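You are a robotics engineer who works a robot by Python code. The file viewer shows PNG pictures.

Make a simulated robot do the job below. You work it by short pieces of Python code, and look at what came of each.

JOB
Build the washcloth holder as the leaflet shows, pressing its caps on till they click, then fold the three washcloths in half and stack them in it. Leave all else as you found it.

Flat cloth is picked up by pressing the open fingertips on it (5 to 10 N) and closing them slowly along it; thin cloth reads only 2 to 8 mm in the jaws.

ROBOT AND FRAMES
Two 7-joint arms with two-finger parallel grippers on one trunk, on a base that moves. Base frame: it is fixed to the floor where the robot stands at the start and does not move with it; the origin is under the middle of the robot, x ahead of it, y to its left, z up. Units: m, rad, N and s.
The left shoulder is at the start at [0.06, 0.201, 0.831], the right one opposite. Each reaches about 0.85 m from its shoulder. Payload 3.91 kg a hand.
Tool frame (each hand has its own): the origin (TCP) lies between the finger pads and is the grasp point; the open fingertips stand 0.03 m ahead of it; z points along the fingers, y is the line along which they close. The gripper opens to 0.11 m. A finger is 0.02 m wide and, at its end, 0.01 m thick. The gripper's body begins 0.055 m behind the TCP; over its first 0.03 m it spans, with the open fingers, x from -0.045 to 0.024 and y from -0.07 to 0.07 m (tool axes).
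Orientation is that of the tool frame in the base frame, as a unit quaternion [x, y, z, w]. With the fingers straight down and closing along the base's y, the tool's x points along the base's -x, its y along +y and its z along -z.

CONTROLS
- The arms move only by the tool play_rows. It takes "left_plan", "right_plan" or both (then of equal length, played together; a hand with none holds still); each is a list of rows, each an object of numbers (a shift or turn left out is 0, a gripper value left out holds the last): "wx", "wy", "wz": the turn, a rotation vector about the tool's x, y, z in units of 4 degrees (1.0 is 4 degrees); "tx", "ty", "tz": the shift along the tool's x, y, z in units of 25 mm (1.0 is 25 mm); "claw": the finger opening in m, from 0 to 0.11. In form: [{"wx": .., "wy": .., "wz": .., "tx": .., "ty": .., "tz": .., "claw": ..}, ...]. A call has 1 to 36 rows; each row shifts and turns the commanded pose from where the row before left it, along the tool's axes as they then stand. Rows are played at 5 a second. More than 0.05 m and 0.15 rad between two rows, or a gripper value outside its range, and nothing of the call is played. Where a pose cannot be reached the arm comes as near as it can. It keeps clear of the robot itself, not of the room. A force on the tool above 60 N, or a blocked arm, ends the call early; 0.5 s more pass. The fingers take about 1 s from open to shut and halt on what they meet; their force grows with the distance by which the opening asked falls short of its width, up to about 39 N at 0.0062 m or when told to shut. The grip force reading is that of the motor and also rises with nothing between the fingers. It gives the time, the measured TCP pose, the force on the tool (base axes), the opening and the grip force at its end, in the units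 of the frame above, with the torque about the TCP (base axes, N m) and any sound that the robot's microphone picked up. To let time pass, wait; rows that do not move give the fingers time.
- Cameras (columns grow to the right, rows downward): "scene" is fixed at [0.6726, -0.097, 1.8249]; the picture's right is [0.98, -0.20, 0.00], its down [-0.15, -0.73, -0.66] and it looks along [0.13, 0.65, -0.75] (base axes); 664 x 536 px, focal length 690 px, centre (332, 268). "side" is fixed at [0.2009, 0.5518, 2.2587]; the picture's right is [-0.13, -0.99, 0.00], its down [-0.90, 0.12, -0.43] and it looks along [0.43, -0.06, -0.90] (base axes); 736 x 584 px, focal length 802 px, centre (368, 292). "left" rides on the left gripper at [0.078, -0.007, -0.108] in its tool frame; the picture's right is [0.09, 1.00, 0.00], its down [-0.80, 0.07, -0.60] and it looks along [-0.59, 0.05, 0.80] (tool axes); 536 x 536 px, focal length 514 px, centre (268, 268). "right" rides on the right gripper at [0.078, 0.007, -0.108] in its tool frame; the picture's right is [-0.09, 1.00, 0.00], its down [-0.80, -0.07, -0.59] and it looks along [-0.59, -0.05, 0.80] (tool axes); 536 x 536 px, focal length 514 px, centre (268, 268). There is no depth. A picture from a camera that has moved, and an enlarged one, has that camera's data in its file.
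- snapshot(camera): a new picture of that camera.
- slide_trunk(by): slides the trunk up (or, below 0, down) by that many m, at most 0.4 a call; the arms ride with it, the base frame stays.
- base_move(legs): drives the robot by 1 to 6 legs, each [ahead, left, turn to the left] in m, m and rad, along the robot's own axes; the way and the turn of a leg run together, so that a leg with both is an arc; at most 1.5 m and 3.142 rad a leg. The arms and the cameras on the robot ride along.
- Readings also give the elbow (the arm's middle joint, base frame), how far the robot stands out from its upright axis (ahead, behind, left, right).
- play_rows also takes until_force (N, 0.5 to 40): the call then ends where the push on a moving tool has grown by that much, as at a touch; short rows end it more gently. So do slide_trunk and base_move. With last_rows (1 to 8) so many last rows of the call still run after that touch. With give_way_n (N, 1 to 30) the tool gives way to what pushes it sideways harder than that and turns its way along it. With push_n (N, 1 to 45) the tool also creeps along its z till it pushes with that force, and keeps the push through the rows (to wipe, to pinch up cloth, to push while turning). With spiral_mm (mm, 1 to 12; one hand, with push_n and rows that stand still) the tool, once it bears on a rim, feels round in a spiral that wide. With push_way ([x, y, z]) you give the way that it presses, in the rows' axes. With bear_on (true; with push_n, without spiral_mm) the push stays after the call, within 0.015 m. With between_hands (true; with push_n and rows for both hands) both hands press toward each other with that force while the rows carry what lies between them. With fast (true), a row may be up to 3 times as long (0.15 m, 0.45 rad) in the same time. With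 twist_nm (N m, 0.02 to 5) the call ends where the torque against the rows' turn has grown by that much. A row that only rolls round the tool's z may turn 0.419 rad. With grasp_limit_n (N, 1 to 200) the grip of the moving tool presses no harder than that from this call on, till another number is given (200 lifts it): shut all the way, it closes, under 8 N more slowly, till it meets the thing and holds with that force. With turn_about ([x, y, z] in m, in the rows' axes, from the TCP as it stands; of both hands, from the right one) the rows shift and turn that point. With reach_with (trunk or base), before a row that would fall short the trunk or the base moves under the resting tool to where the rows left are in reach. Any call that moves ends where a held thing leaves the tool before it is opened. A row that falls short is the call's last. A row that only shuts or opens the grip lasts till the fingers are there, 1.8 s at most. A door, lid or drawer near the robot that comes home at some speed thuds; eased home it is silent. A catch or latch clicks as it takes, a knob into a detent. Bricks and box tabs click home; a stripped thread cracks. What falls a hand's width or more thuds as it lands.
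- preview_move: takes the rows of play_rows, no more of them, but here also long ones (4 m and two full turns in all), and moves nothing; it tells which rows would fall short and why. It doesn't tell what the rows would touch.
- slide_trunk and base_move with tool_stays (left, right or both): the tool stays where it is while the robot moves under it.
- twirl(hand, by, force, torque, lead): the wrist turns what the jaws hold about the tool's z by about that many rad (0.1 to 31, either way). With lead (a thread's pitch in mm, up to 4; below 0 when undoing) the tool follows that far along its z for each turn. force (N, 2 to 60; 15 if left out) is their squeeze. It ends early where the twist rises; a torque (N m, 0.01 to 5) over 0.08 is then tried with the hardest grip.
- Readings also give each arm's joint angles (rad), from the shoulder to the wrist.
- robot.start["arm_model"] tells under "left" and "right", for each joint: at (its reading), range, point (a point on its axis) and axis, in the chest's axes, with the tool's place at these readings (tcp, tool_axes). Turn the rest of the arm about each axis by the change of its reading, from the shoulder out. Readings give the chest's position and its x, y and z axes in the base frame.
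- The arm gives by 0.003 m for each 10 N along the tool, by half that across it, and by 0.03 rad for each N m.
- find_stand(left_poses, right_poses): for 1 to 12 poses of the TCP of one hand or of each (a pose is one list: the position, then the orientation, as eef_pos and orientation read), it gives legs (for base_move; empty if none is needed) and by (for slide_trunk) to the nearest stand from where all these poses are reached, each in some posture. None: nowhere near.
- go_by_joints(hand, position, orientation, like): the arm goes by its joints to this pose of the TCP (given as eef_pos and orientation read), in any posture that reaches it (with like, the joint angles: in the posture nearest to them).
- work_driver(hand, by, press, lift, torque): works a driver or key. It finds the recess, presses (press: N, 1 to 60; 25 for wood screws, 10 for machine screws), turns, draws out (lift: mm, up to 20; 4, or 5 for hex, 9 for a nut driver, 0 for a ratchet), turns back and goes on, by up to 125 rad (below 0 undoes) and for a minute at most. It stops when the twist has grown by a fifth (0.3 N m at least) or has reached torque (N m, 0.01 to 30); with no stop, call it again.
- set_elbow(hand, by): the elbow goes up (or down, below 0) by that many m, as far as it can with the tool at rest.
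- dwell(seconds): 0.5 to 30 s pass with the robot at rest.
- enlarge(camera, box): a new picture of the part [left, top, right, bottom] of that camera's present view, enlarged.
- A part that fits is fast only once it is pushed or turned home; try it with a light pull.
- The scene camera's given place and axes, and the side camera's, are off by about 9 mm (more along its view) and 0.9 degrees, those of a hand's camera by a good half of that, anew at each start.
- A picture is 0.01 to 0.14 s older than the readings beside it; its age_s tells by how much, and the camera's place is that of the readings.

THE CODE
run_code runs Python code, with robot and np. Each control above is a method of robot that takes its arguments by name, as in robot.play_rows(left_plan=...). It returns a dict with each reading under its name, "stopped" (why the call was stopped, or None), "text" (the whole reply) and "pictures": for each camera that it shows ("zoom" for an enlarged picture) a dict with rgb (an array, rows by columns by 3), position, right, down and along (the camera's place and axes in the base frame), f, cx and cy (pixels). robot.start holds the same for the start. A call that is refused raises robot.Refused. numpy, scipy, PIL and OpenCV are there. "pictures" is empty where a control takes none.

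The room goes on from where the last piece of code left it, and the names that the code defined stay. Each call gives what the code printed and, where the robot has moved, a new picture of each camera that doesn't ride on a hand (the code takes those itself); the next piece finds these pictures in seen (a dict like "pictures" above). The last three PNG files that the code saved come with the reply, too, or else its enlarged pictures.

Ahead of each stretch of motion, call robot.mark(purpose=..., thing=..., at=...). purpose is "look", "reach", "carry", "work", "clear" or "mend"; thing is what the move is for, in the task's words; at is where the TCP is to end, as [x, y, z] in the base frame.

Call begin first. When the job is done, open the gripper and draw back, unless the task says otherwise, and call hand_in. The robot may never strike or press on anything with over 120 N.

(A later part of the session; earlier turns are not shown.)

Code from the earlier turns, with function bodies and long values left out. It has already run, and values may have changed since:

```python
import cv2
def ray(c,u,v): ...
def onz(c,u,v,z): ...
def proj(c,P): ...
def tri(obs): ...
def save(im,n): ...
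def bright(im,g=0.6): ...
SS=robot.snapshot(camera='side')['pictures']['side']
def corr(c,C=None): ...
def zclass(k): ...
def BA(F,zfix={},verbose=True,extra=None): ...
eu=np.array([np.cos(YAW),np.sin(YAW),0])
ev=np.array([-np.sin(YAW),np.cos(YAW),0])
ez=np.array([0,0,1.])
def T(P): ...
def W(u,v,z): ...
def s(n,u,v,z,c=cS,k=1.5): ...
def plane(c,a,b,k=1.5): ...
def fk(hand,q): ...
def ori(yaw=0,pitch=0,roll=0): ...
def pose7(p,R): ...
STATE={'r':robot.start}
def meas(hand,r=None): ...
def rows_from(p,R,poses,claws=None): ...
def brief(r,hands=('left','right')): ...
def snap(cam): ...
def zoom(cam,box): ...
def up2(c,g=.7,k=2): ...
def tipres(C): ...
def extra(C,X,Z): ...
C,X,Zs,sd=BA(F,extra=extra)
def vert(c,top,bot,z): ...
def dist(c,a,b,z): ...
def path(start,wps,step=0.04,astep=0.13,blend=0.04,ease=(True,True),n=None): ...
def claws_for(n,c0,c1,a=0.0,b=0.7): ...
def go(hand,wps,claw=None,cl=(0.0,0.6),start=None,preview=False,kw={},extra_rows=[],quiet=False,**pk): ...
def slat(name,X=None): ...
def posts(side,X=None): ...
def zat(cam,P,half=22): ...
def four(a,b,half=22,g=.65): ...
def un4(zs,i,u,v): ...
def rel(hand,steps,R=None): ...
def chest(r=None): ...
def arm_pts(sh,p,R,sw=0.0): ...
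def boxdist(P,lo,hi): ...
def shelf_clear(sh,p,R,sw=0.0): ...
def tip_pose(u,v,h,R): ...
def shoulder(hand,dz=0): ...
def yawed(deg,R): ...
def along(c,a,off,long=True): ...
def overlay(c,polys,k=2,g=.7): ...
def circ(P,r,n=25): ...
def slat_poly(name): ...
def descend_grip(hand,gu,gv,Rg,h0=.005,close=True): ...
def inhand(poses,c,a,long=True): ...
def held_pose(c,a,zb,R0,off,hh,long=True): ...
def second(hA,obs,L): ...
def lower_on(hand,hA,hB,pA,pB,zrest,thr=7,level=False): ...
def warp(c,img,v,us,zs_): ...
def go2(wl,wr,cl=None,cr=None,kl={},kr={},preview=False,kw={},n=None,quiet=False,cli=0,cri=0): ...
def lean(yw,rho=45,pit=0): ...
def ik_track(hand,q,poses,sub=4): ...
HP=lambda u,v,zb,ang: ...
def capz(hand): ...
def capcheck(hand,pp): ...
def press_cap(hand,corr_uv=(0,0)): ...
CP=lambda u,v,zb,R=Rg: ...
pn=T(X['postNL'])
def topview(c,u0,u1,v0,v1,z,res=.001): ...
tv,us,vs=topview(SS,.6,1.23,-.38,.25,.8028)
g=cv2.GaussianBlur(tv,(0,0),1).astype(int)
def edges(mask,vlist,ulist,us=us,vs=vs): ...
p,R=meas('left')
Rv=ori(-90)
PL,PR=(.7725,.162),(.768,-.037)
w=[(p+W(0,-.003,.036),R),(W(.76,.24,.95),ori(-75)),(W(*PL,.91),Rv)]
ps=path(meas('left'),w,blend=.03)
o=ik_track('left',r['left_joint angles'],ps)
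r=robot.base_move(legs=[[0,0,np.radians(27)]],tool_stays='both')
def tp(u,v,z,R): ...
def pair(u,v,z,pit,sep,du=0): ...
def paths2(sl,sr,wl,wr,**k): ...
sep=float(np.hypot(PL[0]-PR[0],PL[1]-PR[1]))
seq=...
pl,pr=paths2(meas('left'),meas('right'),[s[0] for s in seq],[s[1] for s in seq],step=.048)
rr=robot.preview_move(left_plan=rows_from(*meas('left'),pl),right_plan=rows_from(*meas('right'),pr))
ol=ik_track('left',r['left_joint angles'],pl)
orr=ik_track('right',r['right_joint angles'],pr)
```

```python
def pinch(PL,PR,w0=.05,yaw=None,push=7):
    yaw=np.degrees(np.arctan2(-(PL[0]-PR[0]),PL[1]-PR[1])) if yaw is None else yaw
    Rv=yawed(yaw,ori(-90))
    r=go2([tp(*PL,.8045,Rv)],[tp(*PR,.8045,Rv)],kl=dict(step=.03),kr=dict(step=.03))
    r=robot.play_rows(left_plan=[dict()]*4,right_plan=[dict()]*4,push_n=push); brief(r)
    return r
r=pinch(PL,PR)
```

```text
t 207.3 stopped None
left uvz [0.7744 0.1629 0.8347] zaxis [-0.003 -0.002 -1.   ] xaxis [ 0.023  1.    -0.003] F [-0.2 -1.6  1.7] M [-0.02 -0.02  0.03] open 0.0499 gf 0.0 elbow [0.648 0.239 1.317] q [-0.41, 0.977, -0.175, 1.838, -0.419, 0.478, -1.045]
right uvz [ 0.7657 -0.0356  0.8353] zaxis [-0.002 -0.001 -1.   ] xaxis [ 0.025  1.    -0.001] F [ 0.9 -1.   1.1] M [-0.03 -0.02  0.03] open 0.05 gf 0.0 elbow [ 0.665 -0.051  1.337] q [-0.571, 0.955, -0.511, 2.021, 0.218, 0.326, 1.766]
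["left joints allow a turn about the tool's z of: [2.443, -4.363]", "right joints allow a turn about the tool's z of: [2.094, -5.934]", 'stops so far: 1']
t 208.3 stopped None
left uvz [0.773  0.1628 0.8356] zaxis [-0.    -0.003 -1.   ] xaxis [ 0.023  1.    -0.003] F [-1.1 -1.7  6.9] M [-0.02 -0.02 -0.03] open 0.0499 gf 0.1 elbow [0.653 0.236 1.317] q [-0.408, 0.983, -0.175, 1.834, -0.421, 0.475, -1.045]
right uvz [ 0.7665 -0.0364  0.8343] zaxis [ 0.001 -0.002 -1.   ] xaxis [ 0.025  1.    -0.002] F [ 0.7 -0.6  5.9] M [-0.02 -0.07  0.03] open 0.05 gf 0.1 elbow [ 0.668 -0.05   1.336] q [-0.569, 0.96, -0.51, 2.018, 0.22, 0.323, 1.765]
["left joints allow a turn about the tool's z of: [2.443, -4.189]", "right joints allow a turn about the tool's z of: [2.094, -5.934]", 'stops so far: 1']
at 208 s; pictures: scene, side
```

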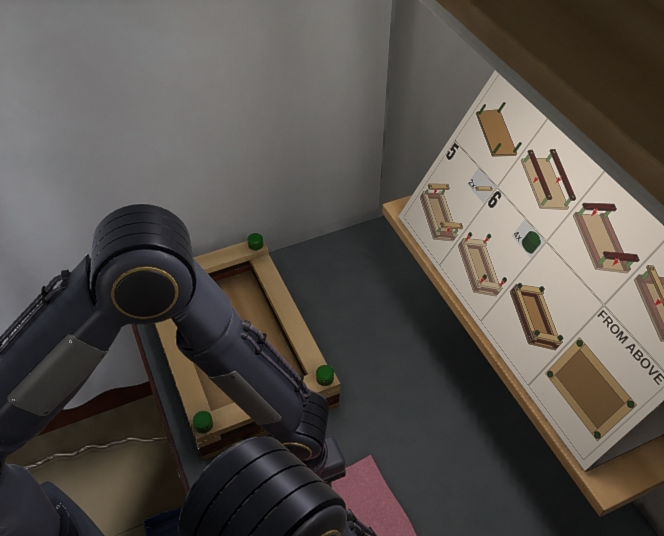

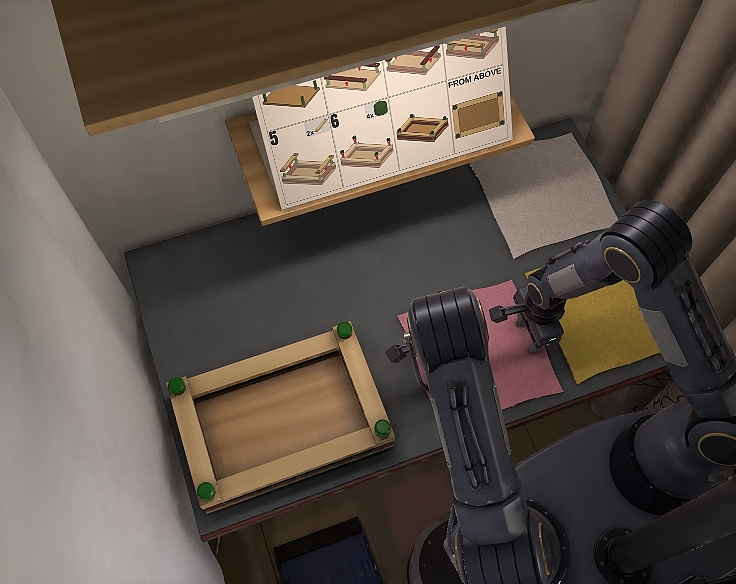

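```python
def closing(w0=.05,push=7):
    rows=[dict(claw=float(max(c,0))) for c in np.arange(w0-.006,-.005,-.006)]+[dict(claw=0.0),dict()]
    r=robot.play_rows(left_plan=rows,right_plan=[dict(x) for x in rows],push_n=push); brief(r); return r
def hands(n='a.png'):
    a,b=snap('left'),snap('right'); save(bright(np.hstack([a['rgb'],b['rgb']]),.8),n); return a,b
robot.mark(purpose='work',thing='pink washcloth',at=list(map(float,W(*PL,.835))))
r=closing()
_=hands()
z=zoom('side',[370,250,600,440]); save(bright(z['rgb'],.7),'b.png')
```

```text
t 222.1 stopped None
left uvz [0.7728 0.1628 0.8344] zaxis [-0.001 -0.006 -1.   ] xaxis [ 0.022  1.    -0.006] F [ 0.7 -0.8  7.5] M [-0.05 -0.01 -0.01] open 0.0072 gf 5.3 elbow [0.649 0.239 1.316] q [-0.405, 0.979, -0.173, 1.838, -0.421, 0.468, -1.045]
right uvz [ 0.7652 -0.0357  0.8349] zaxis [ 0.007  0.001 -1.   ] xaxis [0.019 1.    0.001] F [0.4 0.4 7.5] M [-0.03  0.01 -0.03] open 0.0079 gf 4.3 elbow [ 0.668 -0.05   1.336] q [-0.567, 0.958, -0.506, 2.028, 0.222, 0.307, 1.761]
["left joints allow a turn about the tool's z of: [2.443, -4.189]", "right joints allow a turn about the tool's z of: [2.094, -5.934]", 'stops so far: 1']
at 222 s; pictures: scene, side, a.png, b.png
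```

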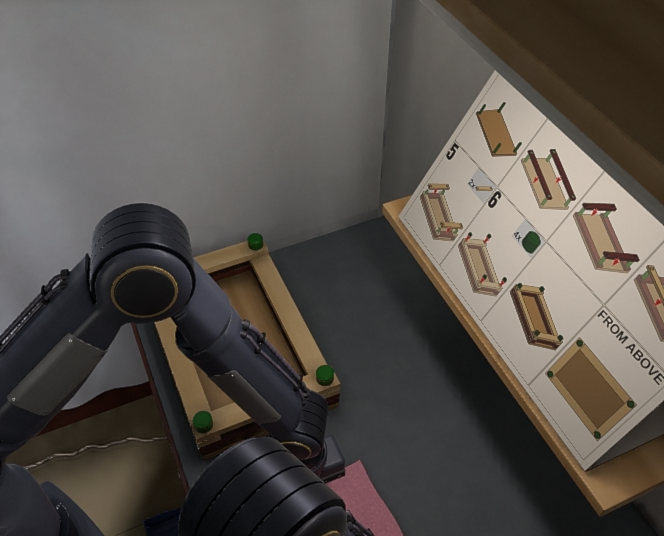

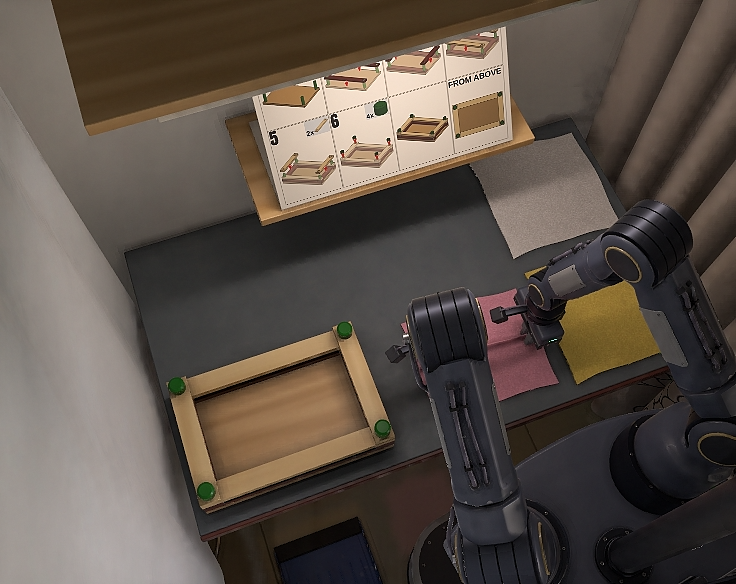

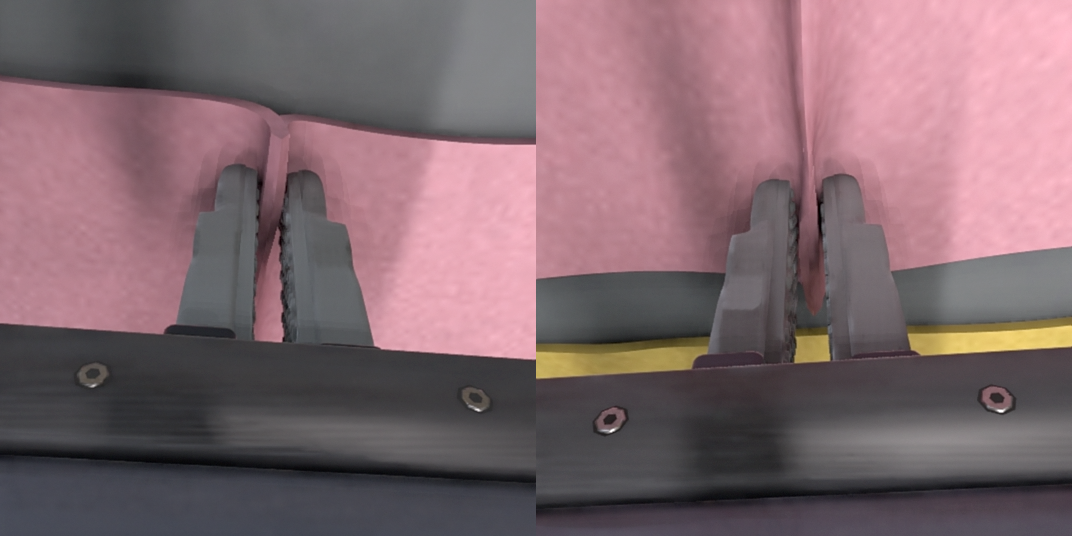

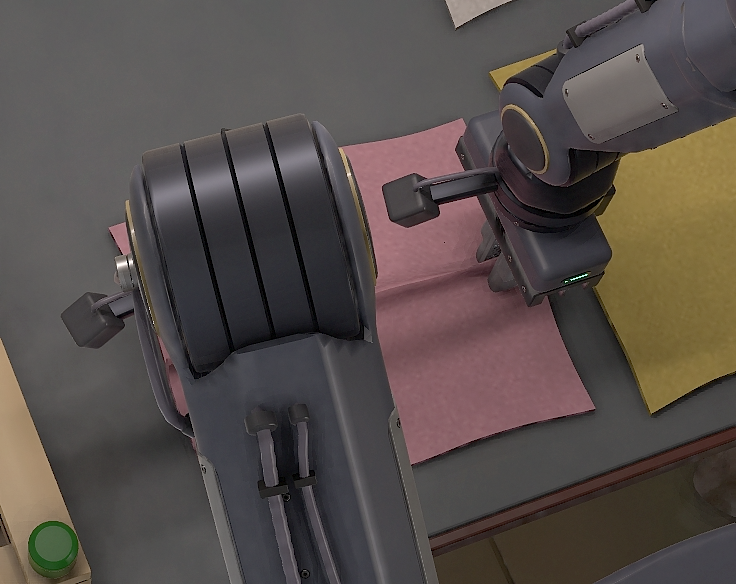

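```python
def tipT(h): p,R=meas(h); return T(p+.03*R[:,2])
tl,tr=tipT('left'),tipT('right'); sep=float(np.hypot(*(tl-tr)[:2])); mid=(tl+tr)/2; print(sep,mid)
def run2(seq,step=.03,blend=.04,preview=False,**k):
    sl,sr=meas('left'),meas('right')
    pl,pr=paths2(sl,sr,[s[0] for s in seq],[s[1] for s in seq],step=step,blend=blend,**k)
    L,Rr=rows_from(*sl,pl),rows_from(*sr,pr)
    rr=robot.preview_move(left_plan=L,right_plan=Rr)
    if preview or 'every row' not in rr['text']: print(len(L),rr['text']); return rr
    r=robot.play_rows(left_plan=L,right_plan=Rr); brief(r); return r
robot.mark(purpose='work',thing='pink washcloth',at=list(map(float,W(mid[0],mid[1]+sep/2,1.0))))
r=run2([pair(mid[0],mid[1],.90,0,sep,du=(tl-tr)[0]),pair(mid[0],mid[1]+.01,.985,4,sep)],step=.022)
_=hands()
z=zoom('side',[330,210,620,440]); save(bright(z['rgb'],.7),'b.png')
```

```text
0.19842219643386008 [0.76910661 0.06350139 0.80465063]
t 224.7 stopped None
left uvz [0.768  0.1717 1.0124] zaxis [ 0.063  0.004 -0.998] xaxis [0.003 1.    0.005] F [-0.3 -1.1 -0.6] M [ 0.01  0.05 -0.04] open 0.0046 gf 39.0 elbow [0.53  0.288 1.403] q [-0.499, 0.52, -0.108, 1.868, -0.382, 0.869, -1.061]
right uvz [ 0.7684 -0.0256  1.0127] zaxis [ 0.061  0.    -0.998] xaxis [0.002 1.    0.   ] F [-0.8  1.1 -0.4] M [ 0.01  0.05 -0.02] open 0.0044 gf 38.2 elbow [ 0.535 -0.104  1.425] q [-1.007, 0.548, -0.82, 1.991, 0.037, 0.787, 1.936]
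["left joints allow a turn about the tool's z of: [2.269, -5.236]", "right joints allow a turn about the tool's z of: [1.92, -5.585]", 'stops so far: 1']
at 225 s; pictures: scene, side, a.png, b.png
```

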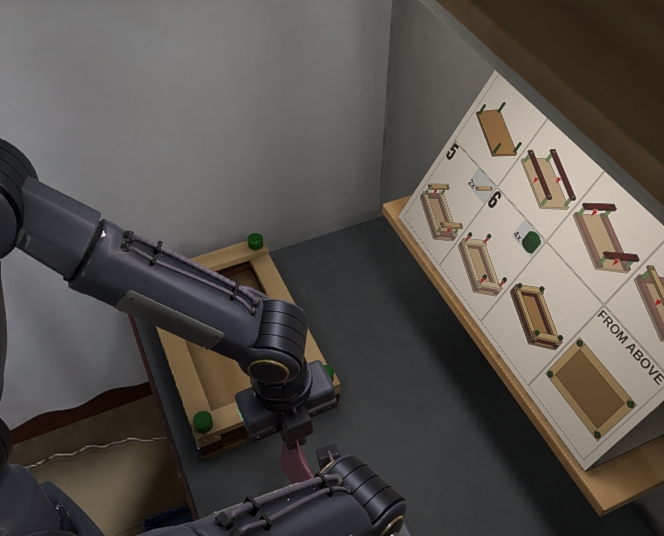

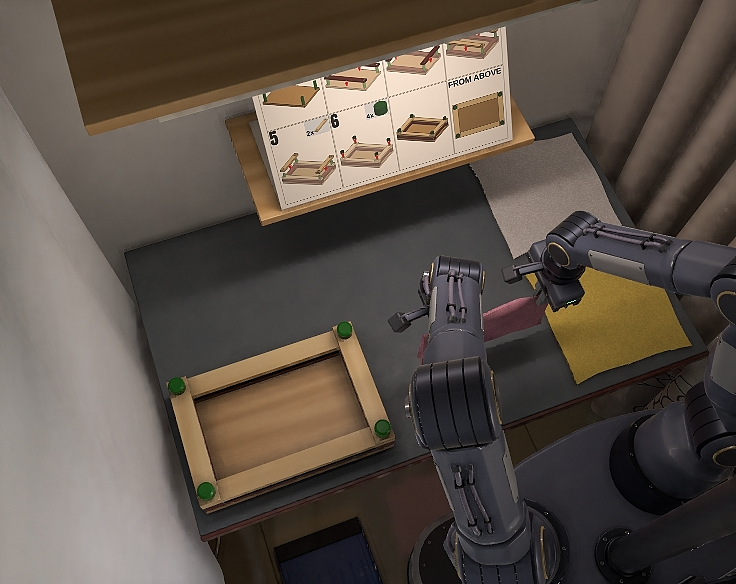

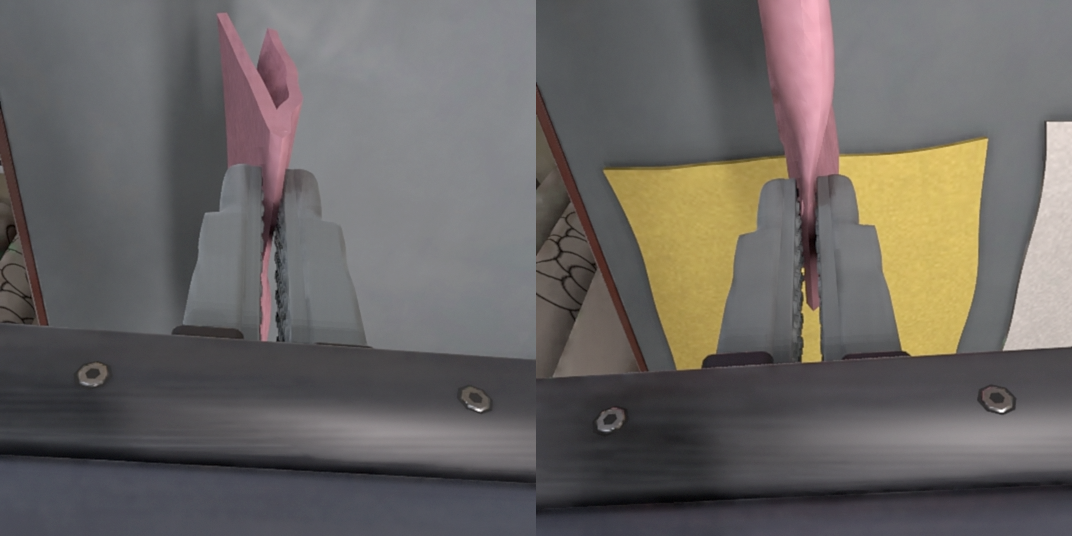

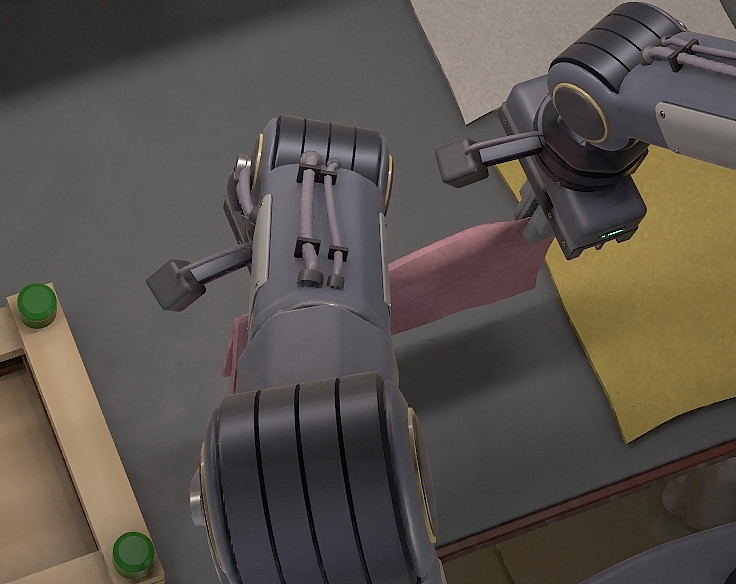

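```python
a_,b_=_; 
for n,o in (('near',[(corr(a_),222,14),(corr(z),232,392)]),('far',[(corr(a_),271,30),(corr(z),223,374)])):
    P,e=tri(o); print(n,T(P).round(4),np.round(e,4))
print(tipT('left'),tipT('right'))
def onu(c,x,y,u):
    o,d=ray(c,x,y); return T(o+d*(u-o@eu)/(d@eu))
for xy in ((535,285),(400,333),(470,226),(400,258)): print(xy,onu(corr(z),*xy,.762).round(3),onu(corr(z),*xy,.772).round(3))
```

```text
near [0.7537 0.2045 0.8999] [0.0035 0.0035]
far [0.7755 0.1985 0.879 ] [0.001 0.001]
[0.76992602 0.17179319 0.98245994] [ 0.77027913 -0.02561446  0.98275624]
(535, 285) [ 0.762 -0.047  0.881] [ 0.772 -0.058  0.85 ]
(400, 333) [0.762 0.062 0.877] [0.772 0.053 0.846]
(470, 226) [0.762 0.039 1.044] [0.772 0.029 1.017]
(400, 258) [0.762 0.087 1.029] [0.772 0.079 1.002]
at 225 s; pictures: none, as the robot has not moved
```

```python
VC=.467
robot.mark(purpose='carry',thing='pink washcloth',at=list(map(float,W(.72,VC+sep/2,.86))))
r=run2([pair(.775,.14,1.0,8,sep),pair(.79,VC-.005,1.0,18,sep),pair(.815,VC,.935,18,sep)],step=.03,blend=.04)
_=hands()
z=zoom('side',[150,300,420,520]); save(bright(z['rgb'],.7),'b.png')
z2=zoom('scene',[110,215,390,470]); save(bright(z2['rgb'],.7),'c.png')
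```

```text
t 230.2 stopped None
left uvz [0.803  0.5681 0.9627] zaxis [ 0.317 -0.004 -0.948] xaxis [-0.     1.    -0.004] F [ 0.2 -1.5 -1.3] M [-0.02  0.13 -0.02] open 0.0045 gf 39.4 elbow [0.522 0.435 1.348] q [0.445, 0.555, -0.143, 1.485, -0.002, 0.677, -2.32]
right uvz [0.8076 0.3677 0.9628] zaxis [ 0.313 -0.002 -0.95 ] xaxis [ 0.001  1.    -0.002] F [ 0.3  1.7 -0.7] M [0.04 0.13 0.03] open 0.0044 gf 37.9 elbow [0.549 0.13  1.242] q [-1.129, 1.466, -0.66, 0.761, 0.197, 1.117, 2.55]
["left joints allow a turn about the tool's z of: [1.222, -5.585]", "right joints allow a turn about the tool's z of: [0.524, -5.934]", 'stops so far: 1']
at 231 s; pictures: scene, side, a.png, b.png, c.png
```

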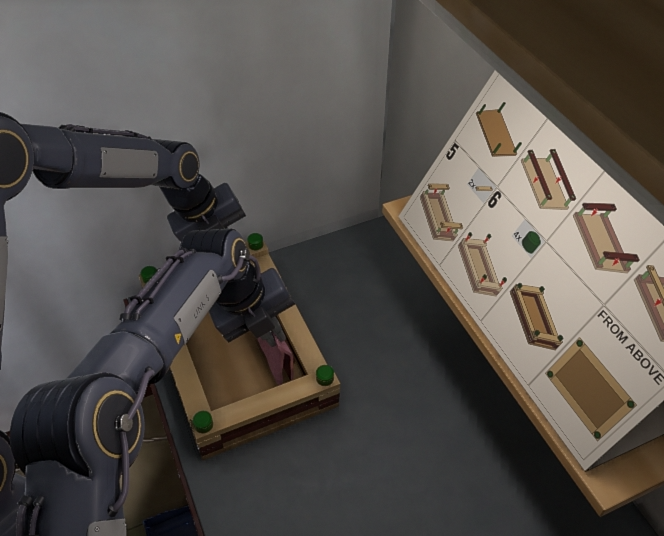

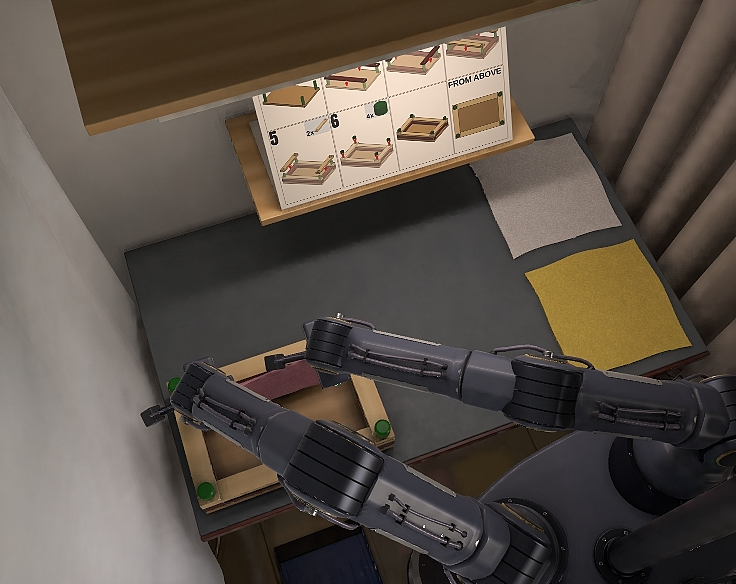

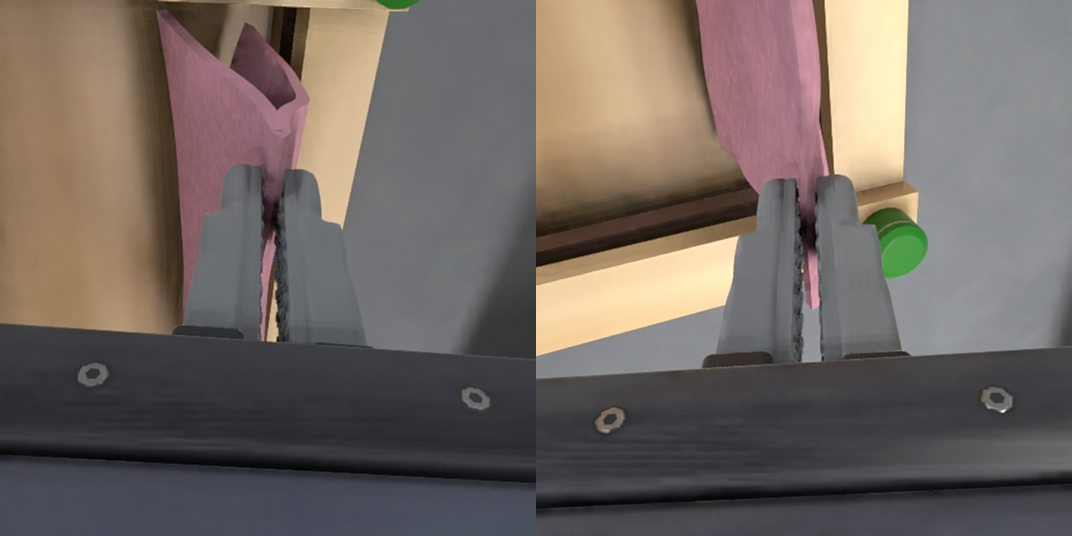

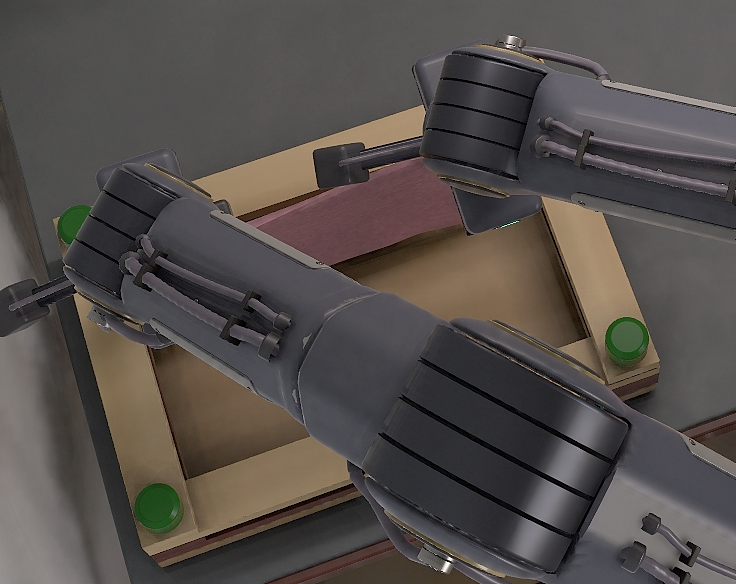

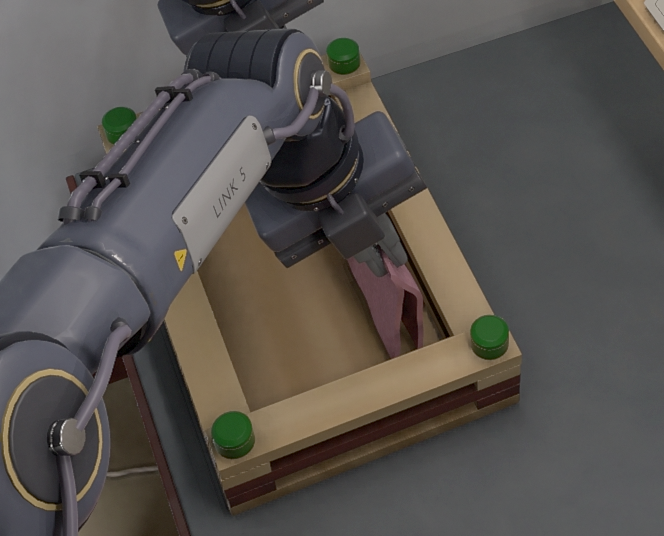

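```python
a_,b_=_
for n,c_,xy in (('L near',a_,(162,11)),('L far',a_,(247,23)),('L near mid',a_,(183,300)),('R near',b_,(720-536,145)),('R near',b_,(700-536,30)),('scene near',z2,(392,358)),('scene far',z2,(422,347)),('side near',z,(340,262)),('side near',z,(455,226))):
    print(n,[T(onz(corr(c_),*xy,zz))[:2].round(3) for zz in (.825,.832,.84)])
```

```text
L near [array([0.8  , 0.598]), array([0.799, 0.599]), array([0.797, 0.601])]
L far [array([0.838, 0.594]), array([0.836, 0.596]), array([0.833, 0.597])]
L near mid [array([0.808, 0.435]), array([0.806, 0.441]), array([0.805, 0.448])]
R near [array([0.803, 0.348]), array([0.803, 0.351]), array([0.802, 0.354])]
R near [array([0.804, 0.4  ]), array([0.804, 0.401]), array([0.803, 0.403])]
scene near [array([0.807, 0.353]), array([0.806, 0.349]), array([0.804, 0.344])]
scene far [array([0.832, 0.353]), array([0.831, 0.349]), array([0.829, 0.344])]
side near [array([0.808, 0.469]), array([0.805, 0.469]), array([0.802, 0.469])]
side near [array([0.806, 0.384]), array([0.803, 0.385]), array([0.8  , 0.385])]
at 231 s; pictures: none, as the robot has not moved
```

```python
def lay(zf,uf=.726,u0=.846,L=.103,pit=18):
    ue=.835
    seq=[pair(u0,VC,zf+L+.014,pit,sep),pair(u0,VC,zf+L-.001,pit,sep)]
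    for ang,rad in ((12,.099),(30,.097),(50,.098),(68,.102)):
        seq.append(pair(ue-rad*np.sin(np.radians(ang)),VC,zf+rad*np.cos(np.radians(ang)),pit,sep))
    seq.append(pair(uf,VC,zf+.014,pit,sep))
    return seq
r=run2(lay(.8165),step=.014,blend=.008)
_=hands()
z=zoom('side',[150,300,420,520]); save(bright(z['rgb'],.7),'b.png')
z2=zoom('scene',[110,215,390,470]); save(bright(z2['rgb'],.7),'c.png')
```

```text
t 234.8 stopped None
left uvz [0.7171 0.5654 0.8608] zaxis [ 0.311  0.001 -0.951] xaxis [-0.002  1.     0.001] F [-0.9  0.1  0.2] M [-0.02  0.01  0.02] open 0.0045 gf 39.2 elbow [0.505 0.476 1.318] q [0.721, 0.62, -0.024, 1.744, 0.024, 0.342, -2.529]
right uvz [0.715  0.3672 0.8605] zaxis [ 0.313 -0.002 -0.95 ] xaxis [ 0.001  1.    -0.002] F [-0.5  0.5  1.1] M [ 0.05 -0.05  0.  ] open 0.0044 gf 37.8 elbow [0.489 0.155 1.22 ] q [-1.314, 1.552, -0.611, 1.045, 0.241, 0.841, 2.688]
["left joints allow a turn about the tool's z of: [1.396, -4.538]", "right joints allow a turn about the tool's z of: [0.349, -6.283]", 'stops so far: 1']
at 235 s; pictures: scene, side, a.png, b.png, c.png
```

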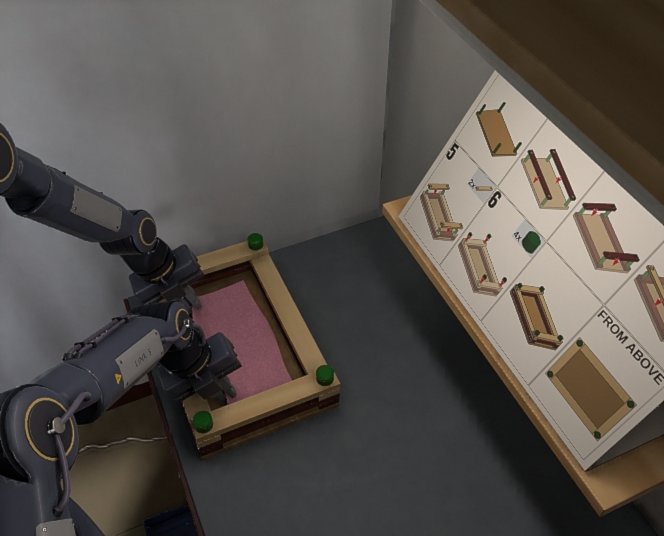

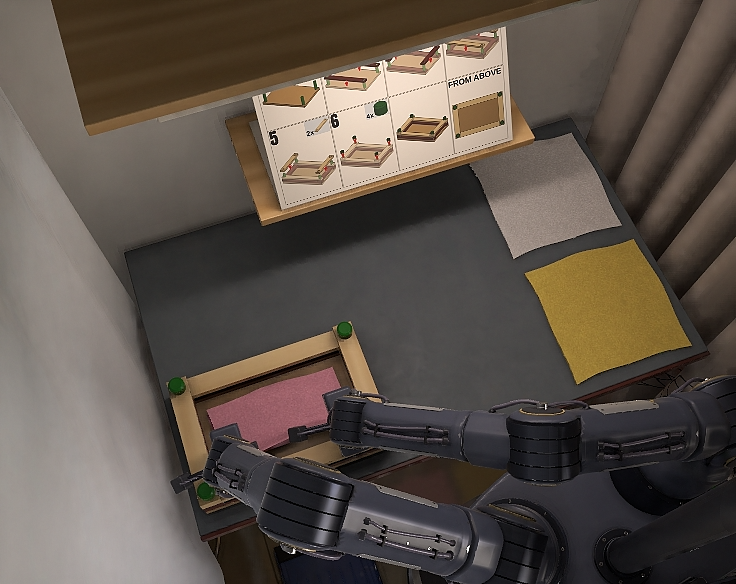

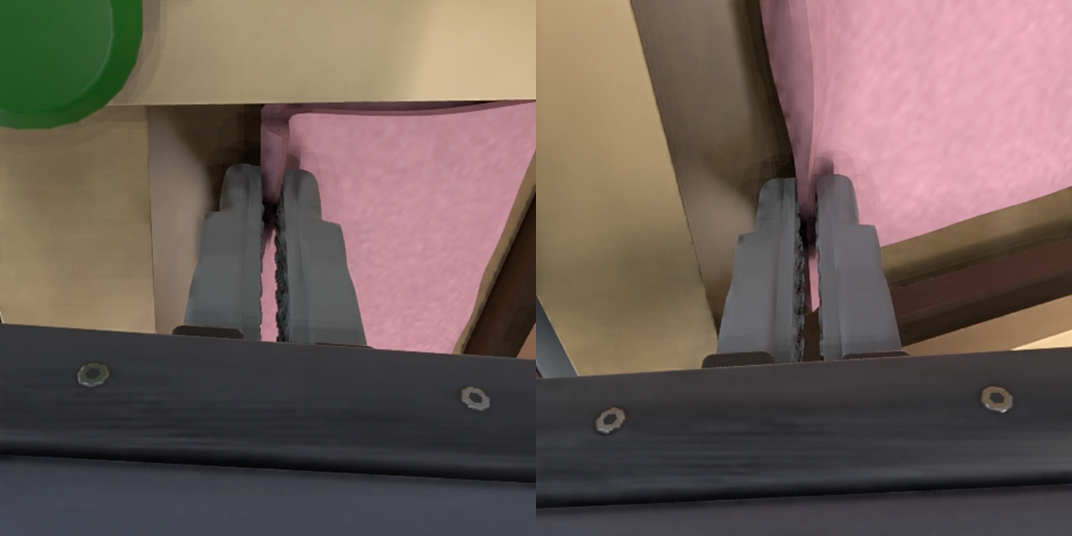

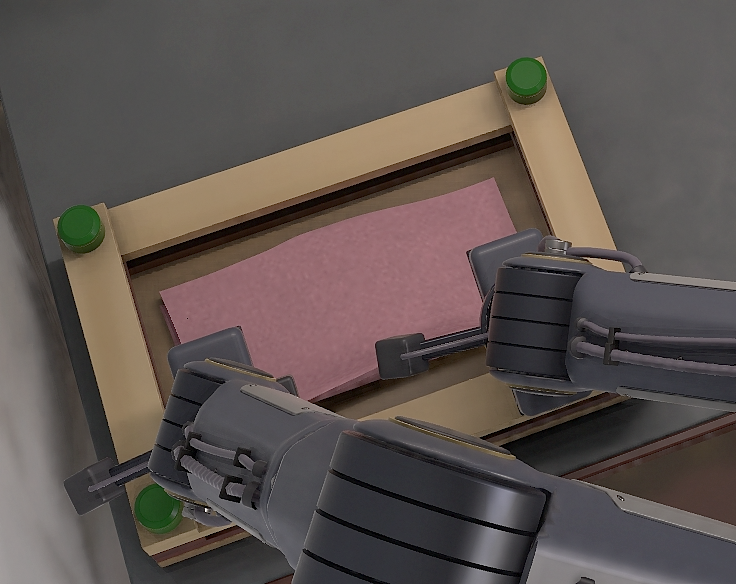

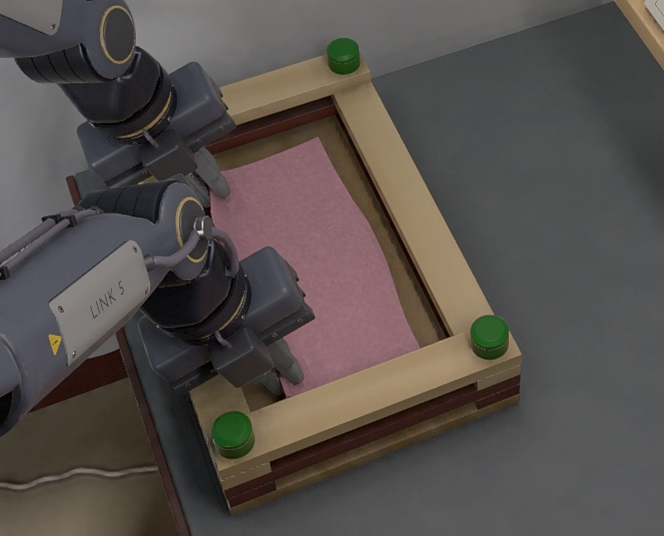

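```python
def release_and_go(PL,PR,zhover=.85,pit=18,claw=.05,via=[],pit2=0):
    r=robot.play_rows(left_plan=[dict(claw=.02)],right_plan=[dict(claw=.02)]); STATE['r']=r
    tl,tr=tipT('left'),tipT('right'); m=(tl+tr)/2; s0=float(tl[1]-tr[1])
    yaw=np.degrees(np.arctan2(-(PL[0]-PR[0]),PL[1]-PR[1])); Rv=yawed(yaw,ori(-90,pit2))
    h=max(.035,.875-m[2])
    first=[pair(m[0]-.3*h,m[1],m[2]+h,pit,s0)]
    sl,sr=meas('left'),meas('right')
    pl,pr=paths2(sl,sr,[s[0] for s in first],[s[1] for s in first],step=.016,ease=(True,False))
    n1=len(pl)
    seq=[pair(.73,m[1]-.02,.925,12,s0),pair(.76,.17,.925,6,s0)]+via+[(tp(*PL,zhover+.03,Rv),tp(*PR,zhover+.03,Rv)),(tp(*PL,zhover,Rv),tp(*PR,zhover,Rv))]
    pl2,pr2=paths2(pl[-1],pr[-1],[s[0] for s in seq],[s[1] for s in seq],step=.043,blend=.04,ease=(False,True))
    L,Rr=rows_from(*sl,pl+pl2),rows_from(*sr,pr+pr2)
    L[n1+4]['claw']=claw; Rr[n1+4]['claw']=claw
    rr=robot.preview_move(left_plan=L,right_plan=Rr); print(len(L),rr['text']); assert 'every row' in rr['text']
    r=robot.play_rows(left_plan=L,right_plan=Rr); brief(r); return r
def holderviews():
    z=zoom('side',[150,300,420,520]); save(bright(z['rgb'],.7),'b.png')
    z2=zoom('scene',[110,215,390,470]); save(bright(z2['rgb'],.7),'c.png'); return z,z2
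PL,PR=(.7735,-.119),(.7685,-.313)
robot.mark(purpose='reach',thing='yellow washcloth',at=list(map(float,W(*PL,.835))))
r=release_and_go(PL,PR,zhover=.83)
_=hands(); z,z2=holderviews()
```

```text
24 every row is in reach
t 241.5 stopped None
left uvz [ 0.7745 -0.119   0.857 ] zaxis [-0.001  0.004 -1.   ] xaxis [0.029 1.    0.004] F [ 0.5 -0.2  0.3] M [-0.03  0.01  0.  ] open 0.0505 gf 0.0 elbow [0.61  0.047 1.273] q [-0.941, 1.321, -0.154, 1.255, -0.099, 0.846, -0.785]
right uvz [ 0.7679 -0.3129  0.8621] zaxis [ 0.002  0.001 -1.   ] xaxis [0.027 1.    0.001] F [-0.2 -0.5  0. ] M [0.04 0.01 0.03] open 0.0504 gf 0.0 elbow [ 0.651 -0.252  1.351] q [0.15, 0.606, -0.559, 1.986, 0.045, 0.419, 1.108]
["left joints allow a turn about the tool's z of: [2.618, -4.363]", "right joints allow a turn about the tool's z of: [2.793, -5.061]", 'stops so far: 1']
at 242 s; pictures: scene, side, a.png, b.png, c.png
```

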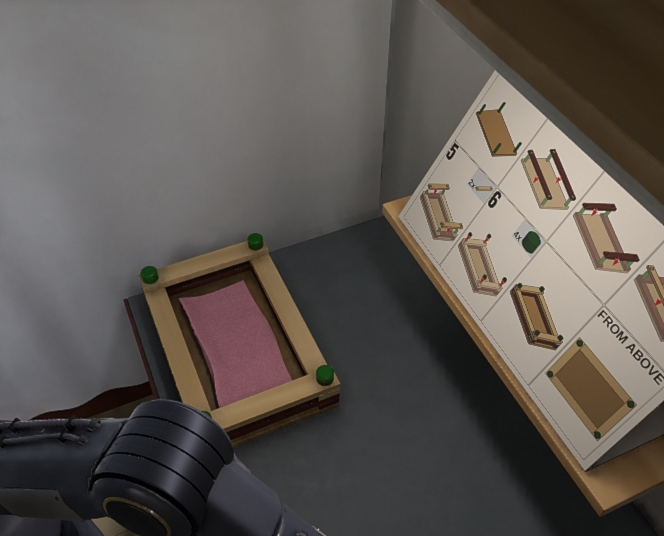

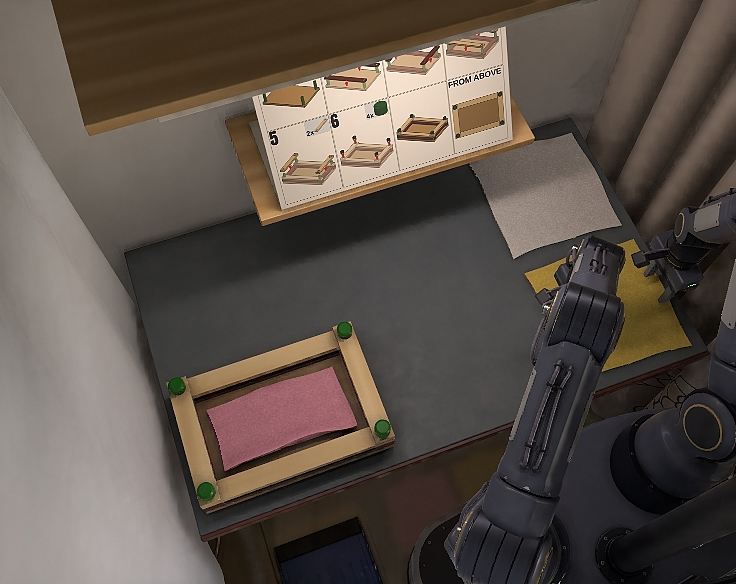

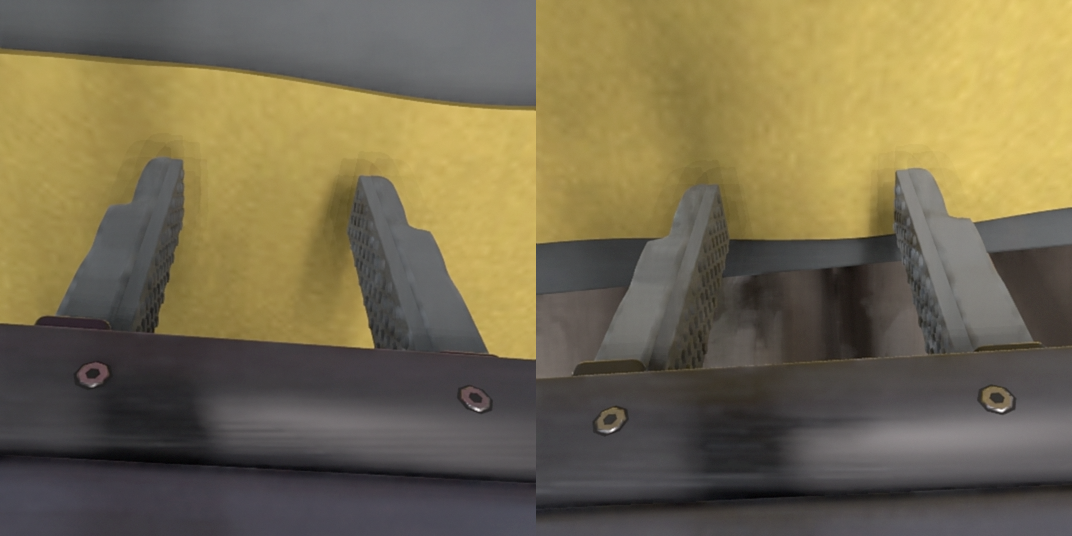

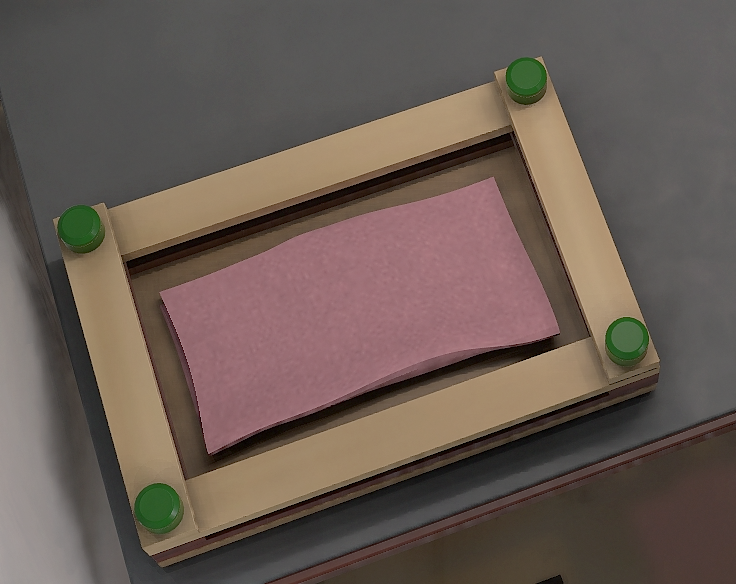

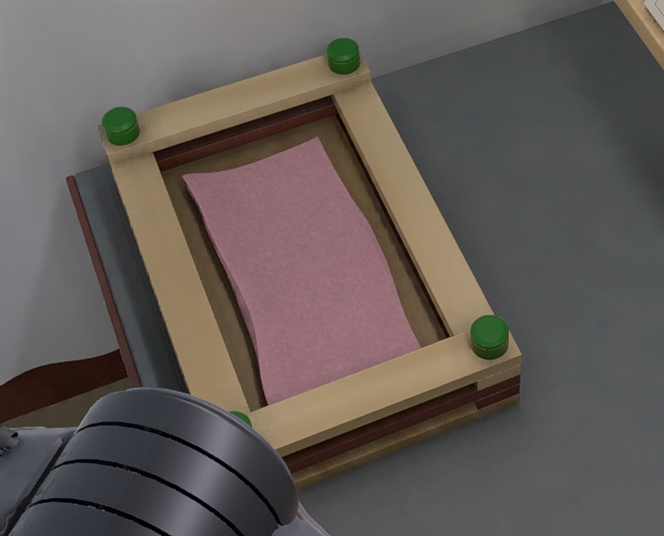

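```python
for n,o in (('FL',[(corr(z),161,293),(corr(z2),319,138)]),('NL',[(corr(z),209,454),(corr(z2),183,176)])):
    P,e=tri(o); print(n,T(P).round(4),np.round(e,4))
for n,xy in (('FR',(494,177)),('NR',(560,333)),('Fmid',(330,225)),('Nmid',(400,377)),('Nmid top',(400,364))): print(n,T(onz(corr(z),*xy,.825)).round(4))
za=zoom('side',[195,395,255,480]); zb=zoom('side',[315,355,375,440]); zc=zoom('scene',[170,270,260,330])
save(np.hstack([bright(za['rgb'],.6)[:,150:590],bright(zb['rgb'],.6)[:,150:590]]),'a.png'); save(bright(zc['rgb'],.6),'b.png')
```

```text
FL [0.8292 0.5926 0.8243] [0.0005 0.0005]
NL [0.7058 0.591  0.8349] [0.0002 0.0002]
FR [0.8311 0.3461 0.825 ]
NR [0.7068 0.3406 0.825 ]
Fmid [0.8362 0.4672 0.825 ]
Nmid [0.7149 0.4544 0.825 ]
Nmid top [0.7236 0.4516 0.825 ]
at 242 s; pictures: a.png, b.png
```

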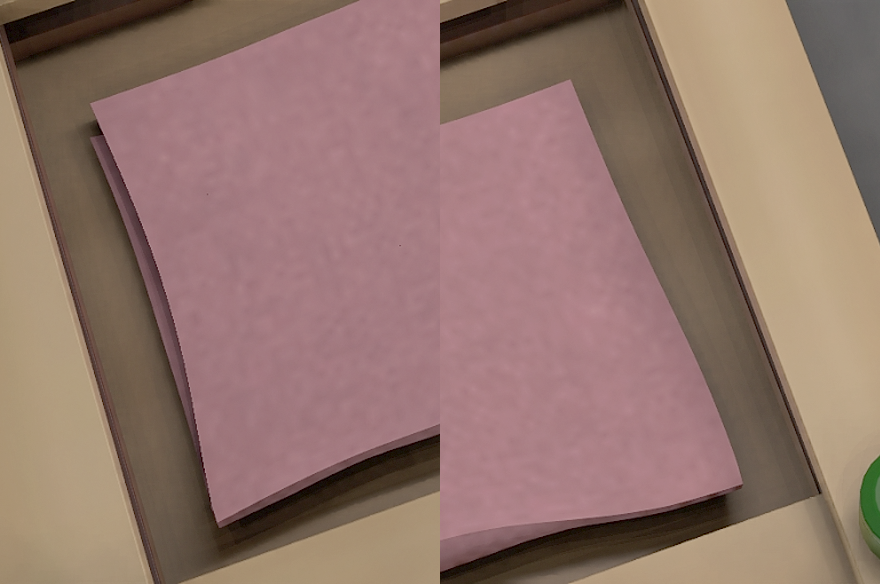

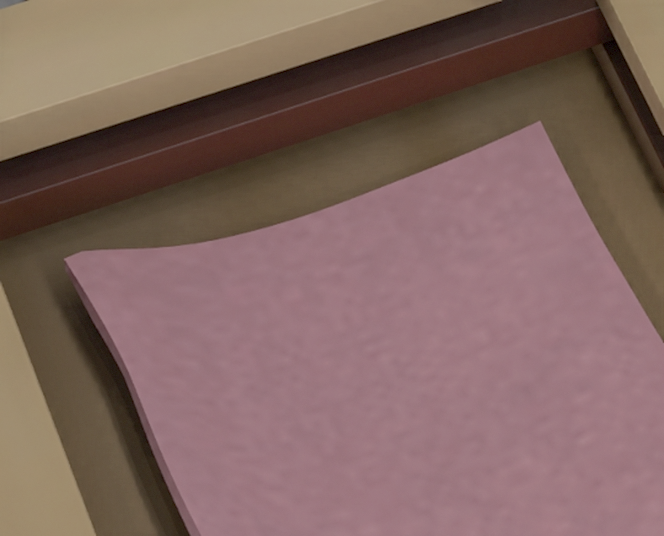

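```python
def pinch(PL,PR,push=7,w0=.05):
    yaw=np.degrees(np.arctan2(-(PL[0]-PR[0]),PL[1]-PR[1])); Rv=yawed(yaw,ori(-90))
    r=go2([tp(*PL,.8045,Rv)],[tp(*PR,.8045,Rv)],kl=dict(step=.015),kr=dict(step=.015),quiet=True)
    print(tipT('left').round(4),tipT('right').round(4))
    rows=[dict()]*4+[dict(claw=float(max(c,0)),tz=1e-3) for c in np.arange(w0-.0042,-.004,-.0042)]+[dict()]*3
    r=robot.play_rows(left_plan=[dict(x) for x in rows],right_plan=[dict(x) for x in rows],push_n=push); brief(r)
    return r
robot.mark(purpose='work',thing='yellow washcloth',at=list(map(float,W(*PL,.835))))
r=pinch(PL,PR)
_=hands()
z=zoom('side',[480,190,736,410]); save(bright(z['rgb'],.7),'b.png')
```

```text
[ 0.773  -0.1184  0.8054] [ 0.7683 -0.3124  0.8053]
t 245.1 stopped stopped in row 6 (right hand): the held thing left the tool; the commanded pose is now the measured one
left uvz [ 0.7732 -0.1186  0.8349] zaxis [-0.004  0.002 -1.   ] xaxis [0.023 1.    0.002] F [-0.5 -0.3  2.5] M [0.01 0.04 0.03] open 0.0395 gf 0.9 elbow [0.62  0.046 1.257] q [-0.929, 1.37, -0.148, 1.241, -0.101, 0.812, -0.777]
right uvz [ 0.7699 -0.3131  0.8344] zaxis [-0.002 -0.001 -1.   ] xaxis [ 0.025  1.    -0.001] F [0.1 0.7 3.2] M [0.01 0.01 0.  ] open 0.0408 gf 1.4 elbow [ 0.672 -0.261  1.333] q [0.208, 0.684, -0.515, 1.965, 0.073, 0.358, 1.086]
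["left joints allow a turn about the tool's z of: [2.618, -4.363]", "right joints allow a turn about the tool's z of: [2.793, -5.061]", 'stops so far: 1', 'stopped in row 6 (right hand): the held thing left the tool; the commanded pose is now the measured one']
at 245 s; pictures: scene, side, a.png, b.png
```

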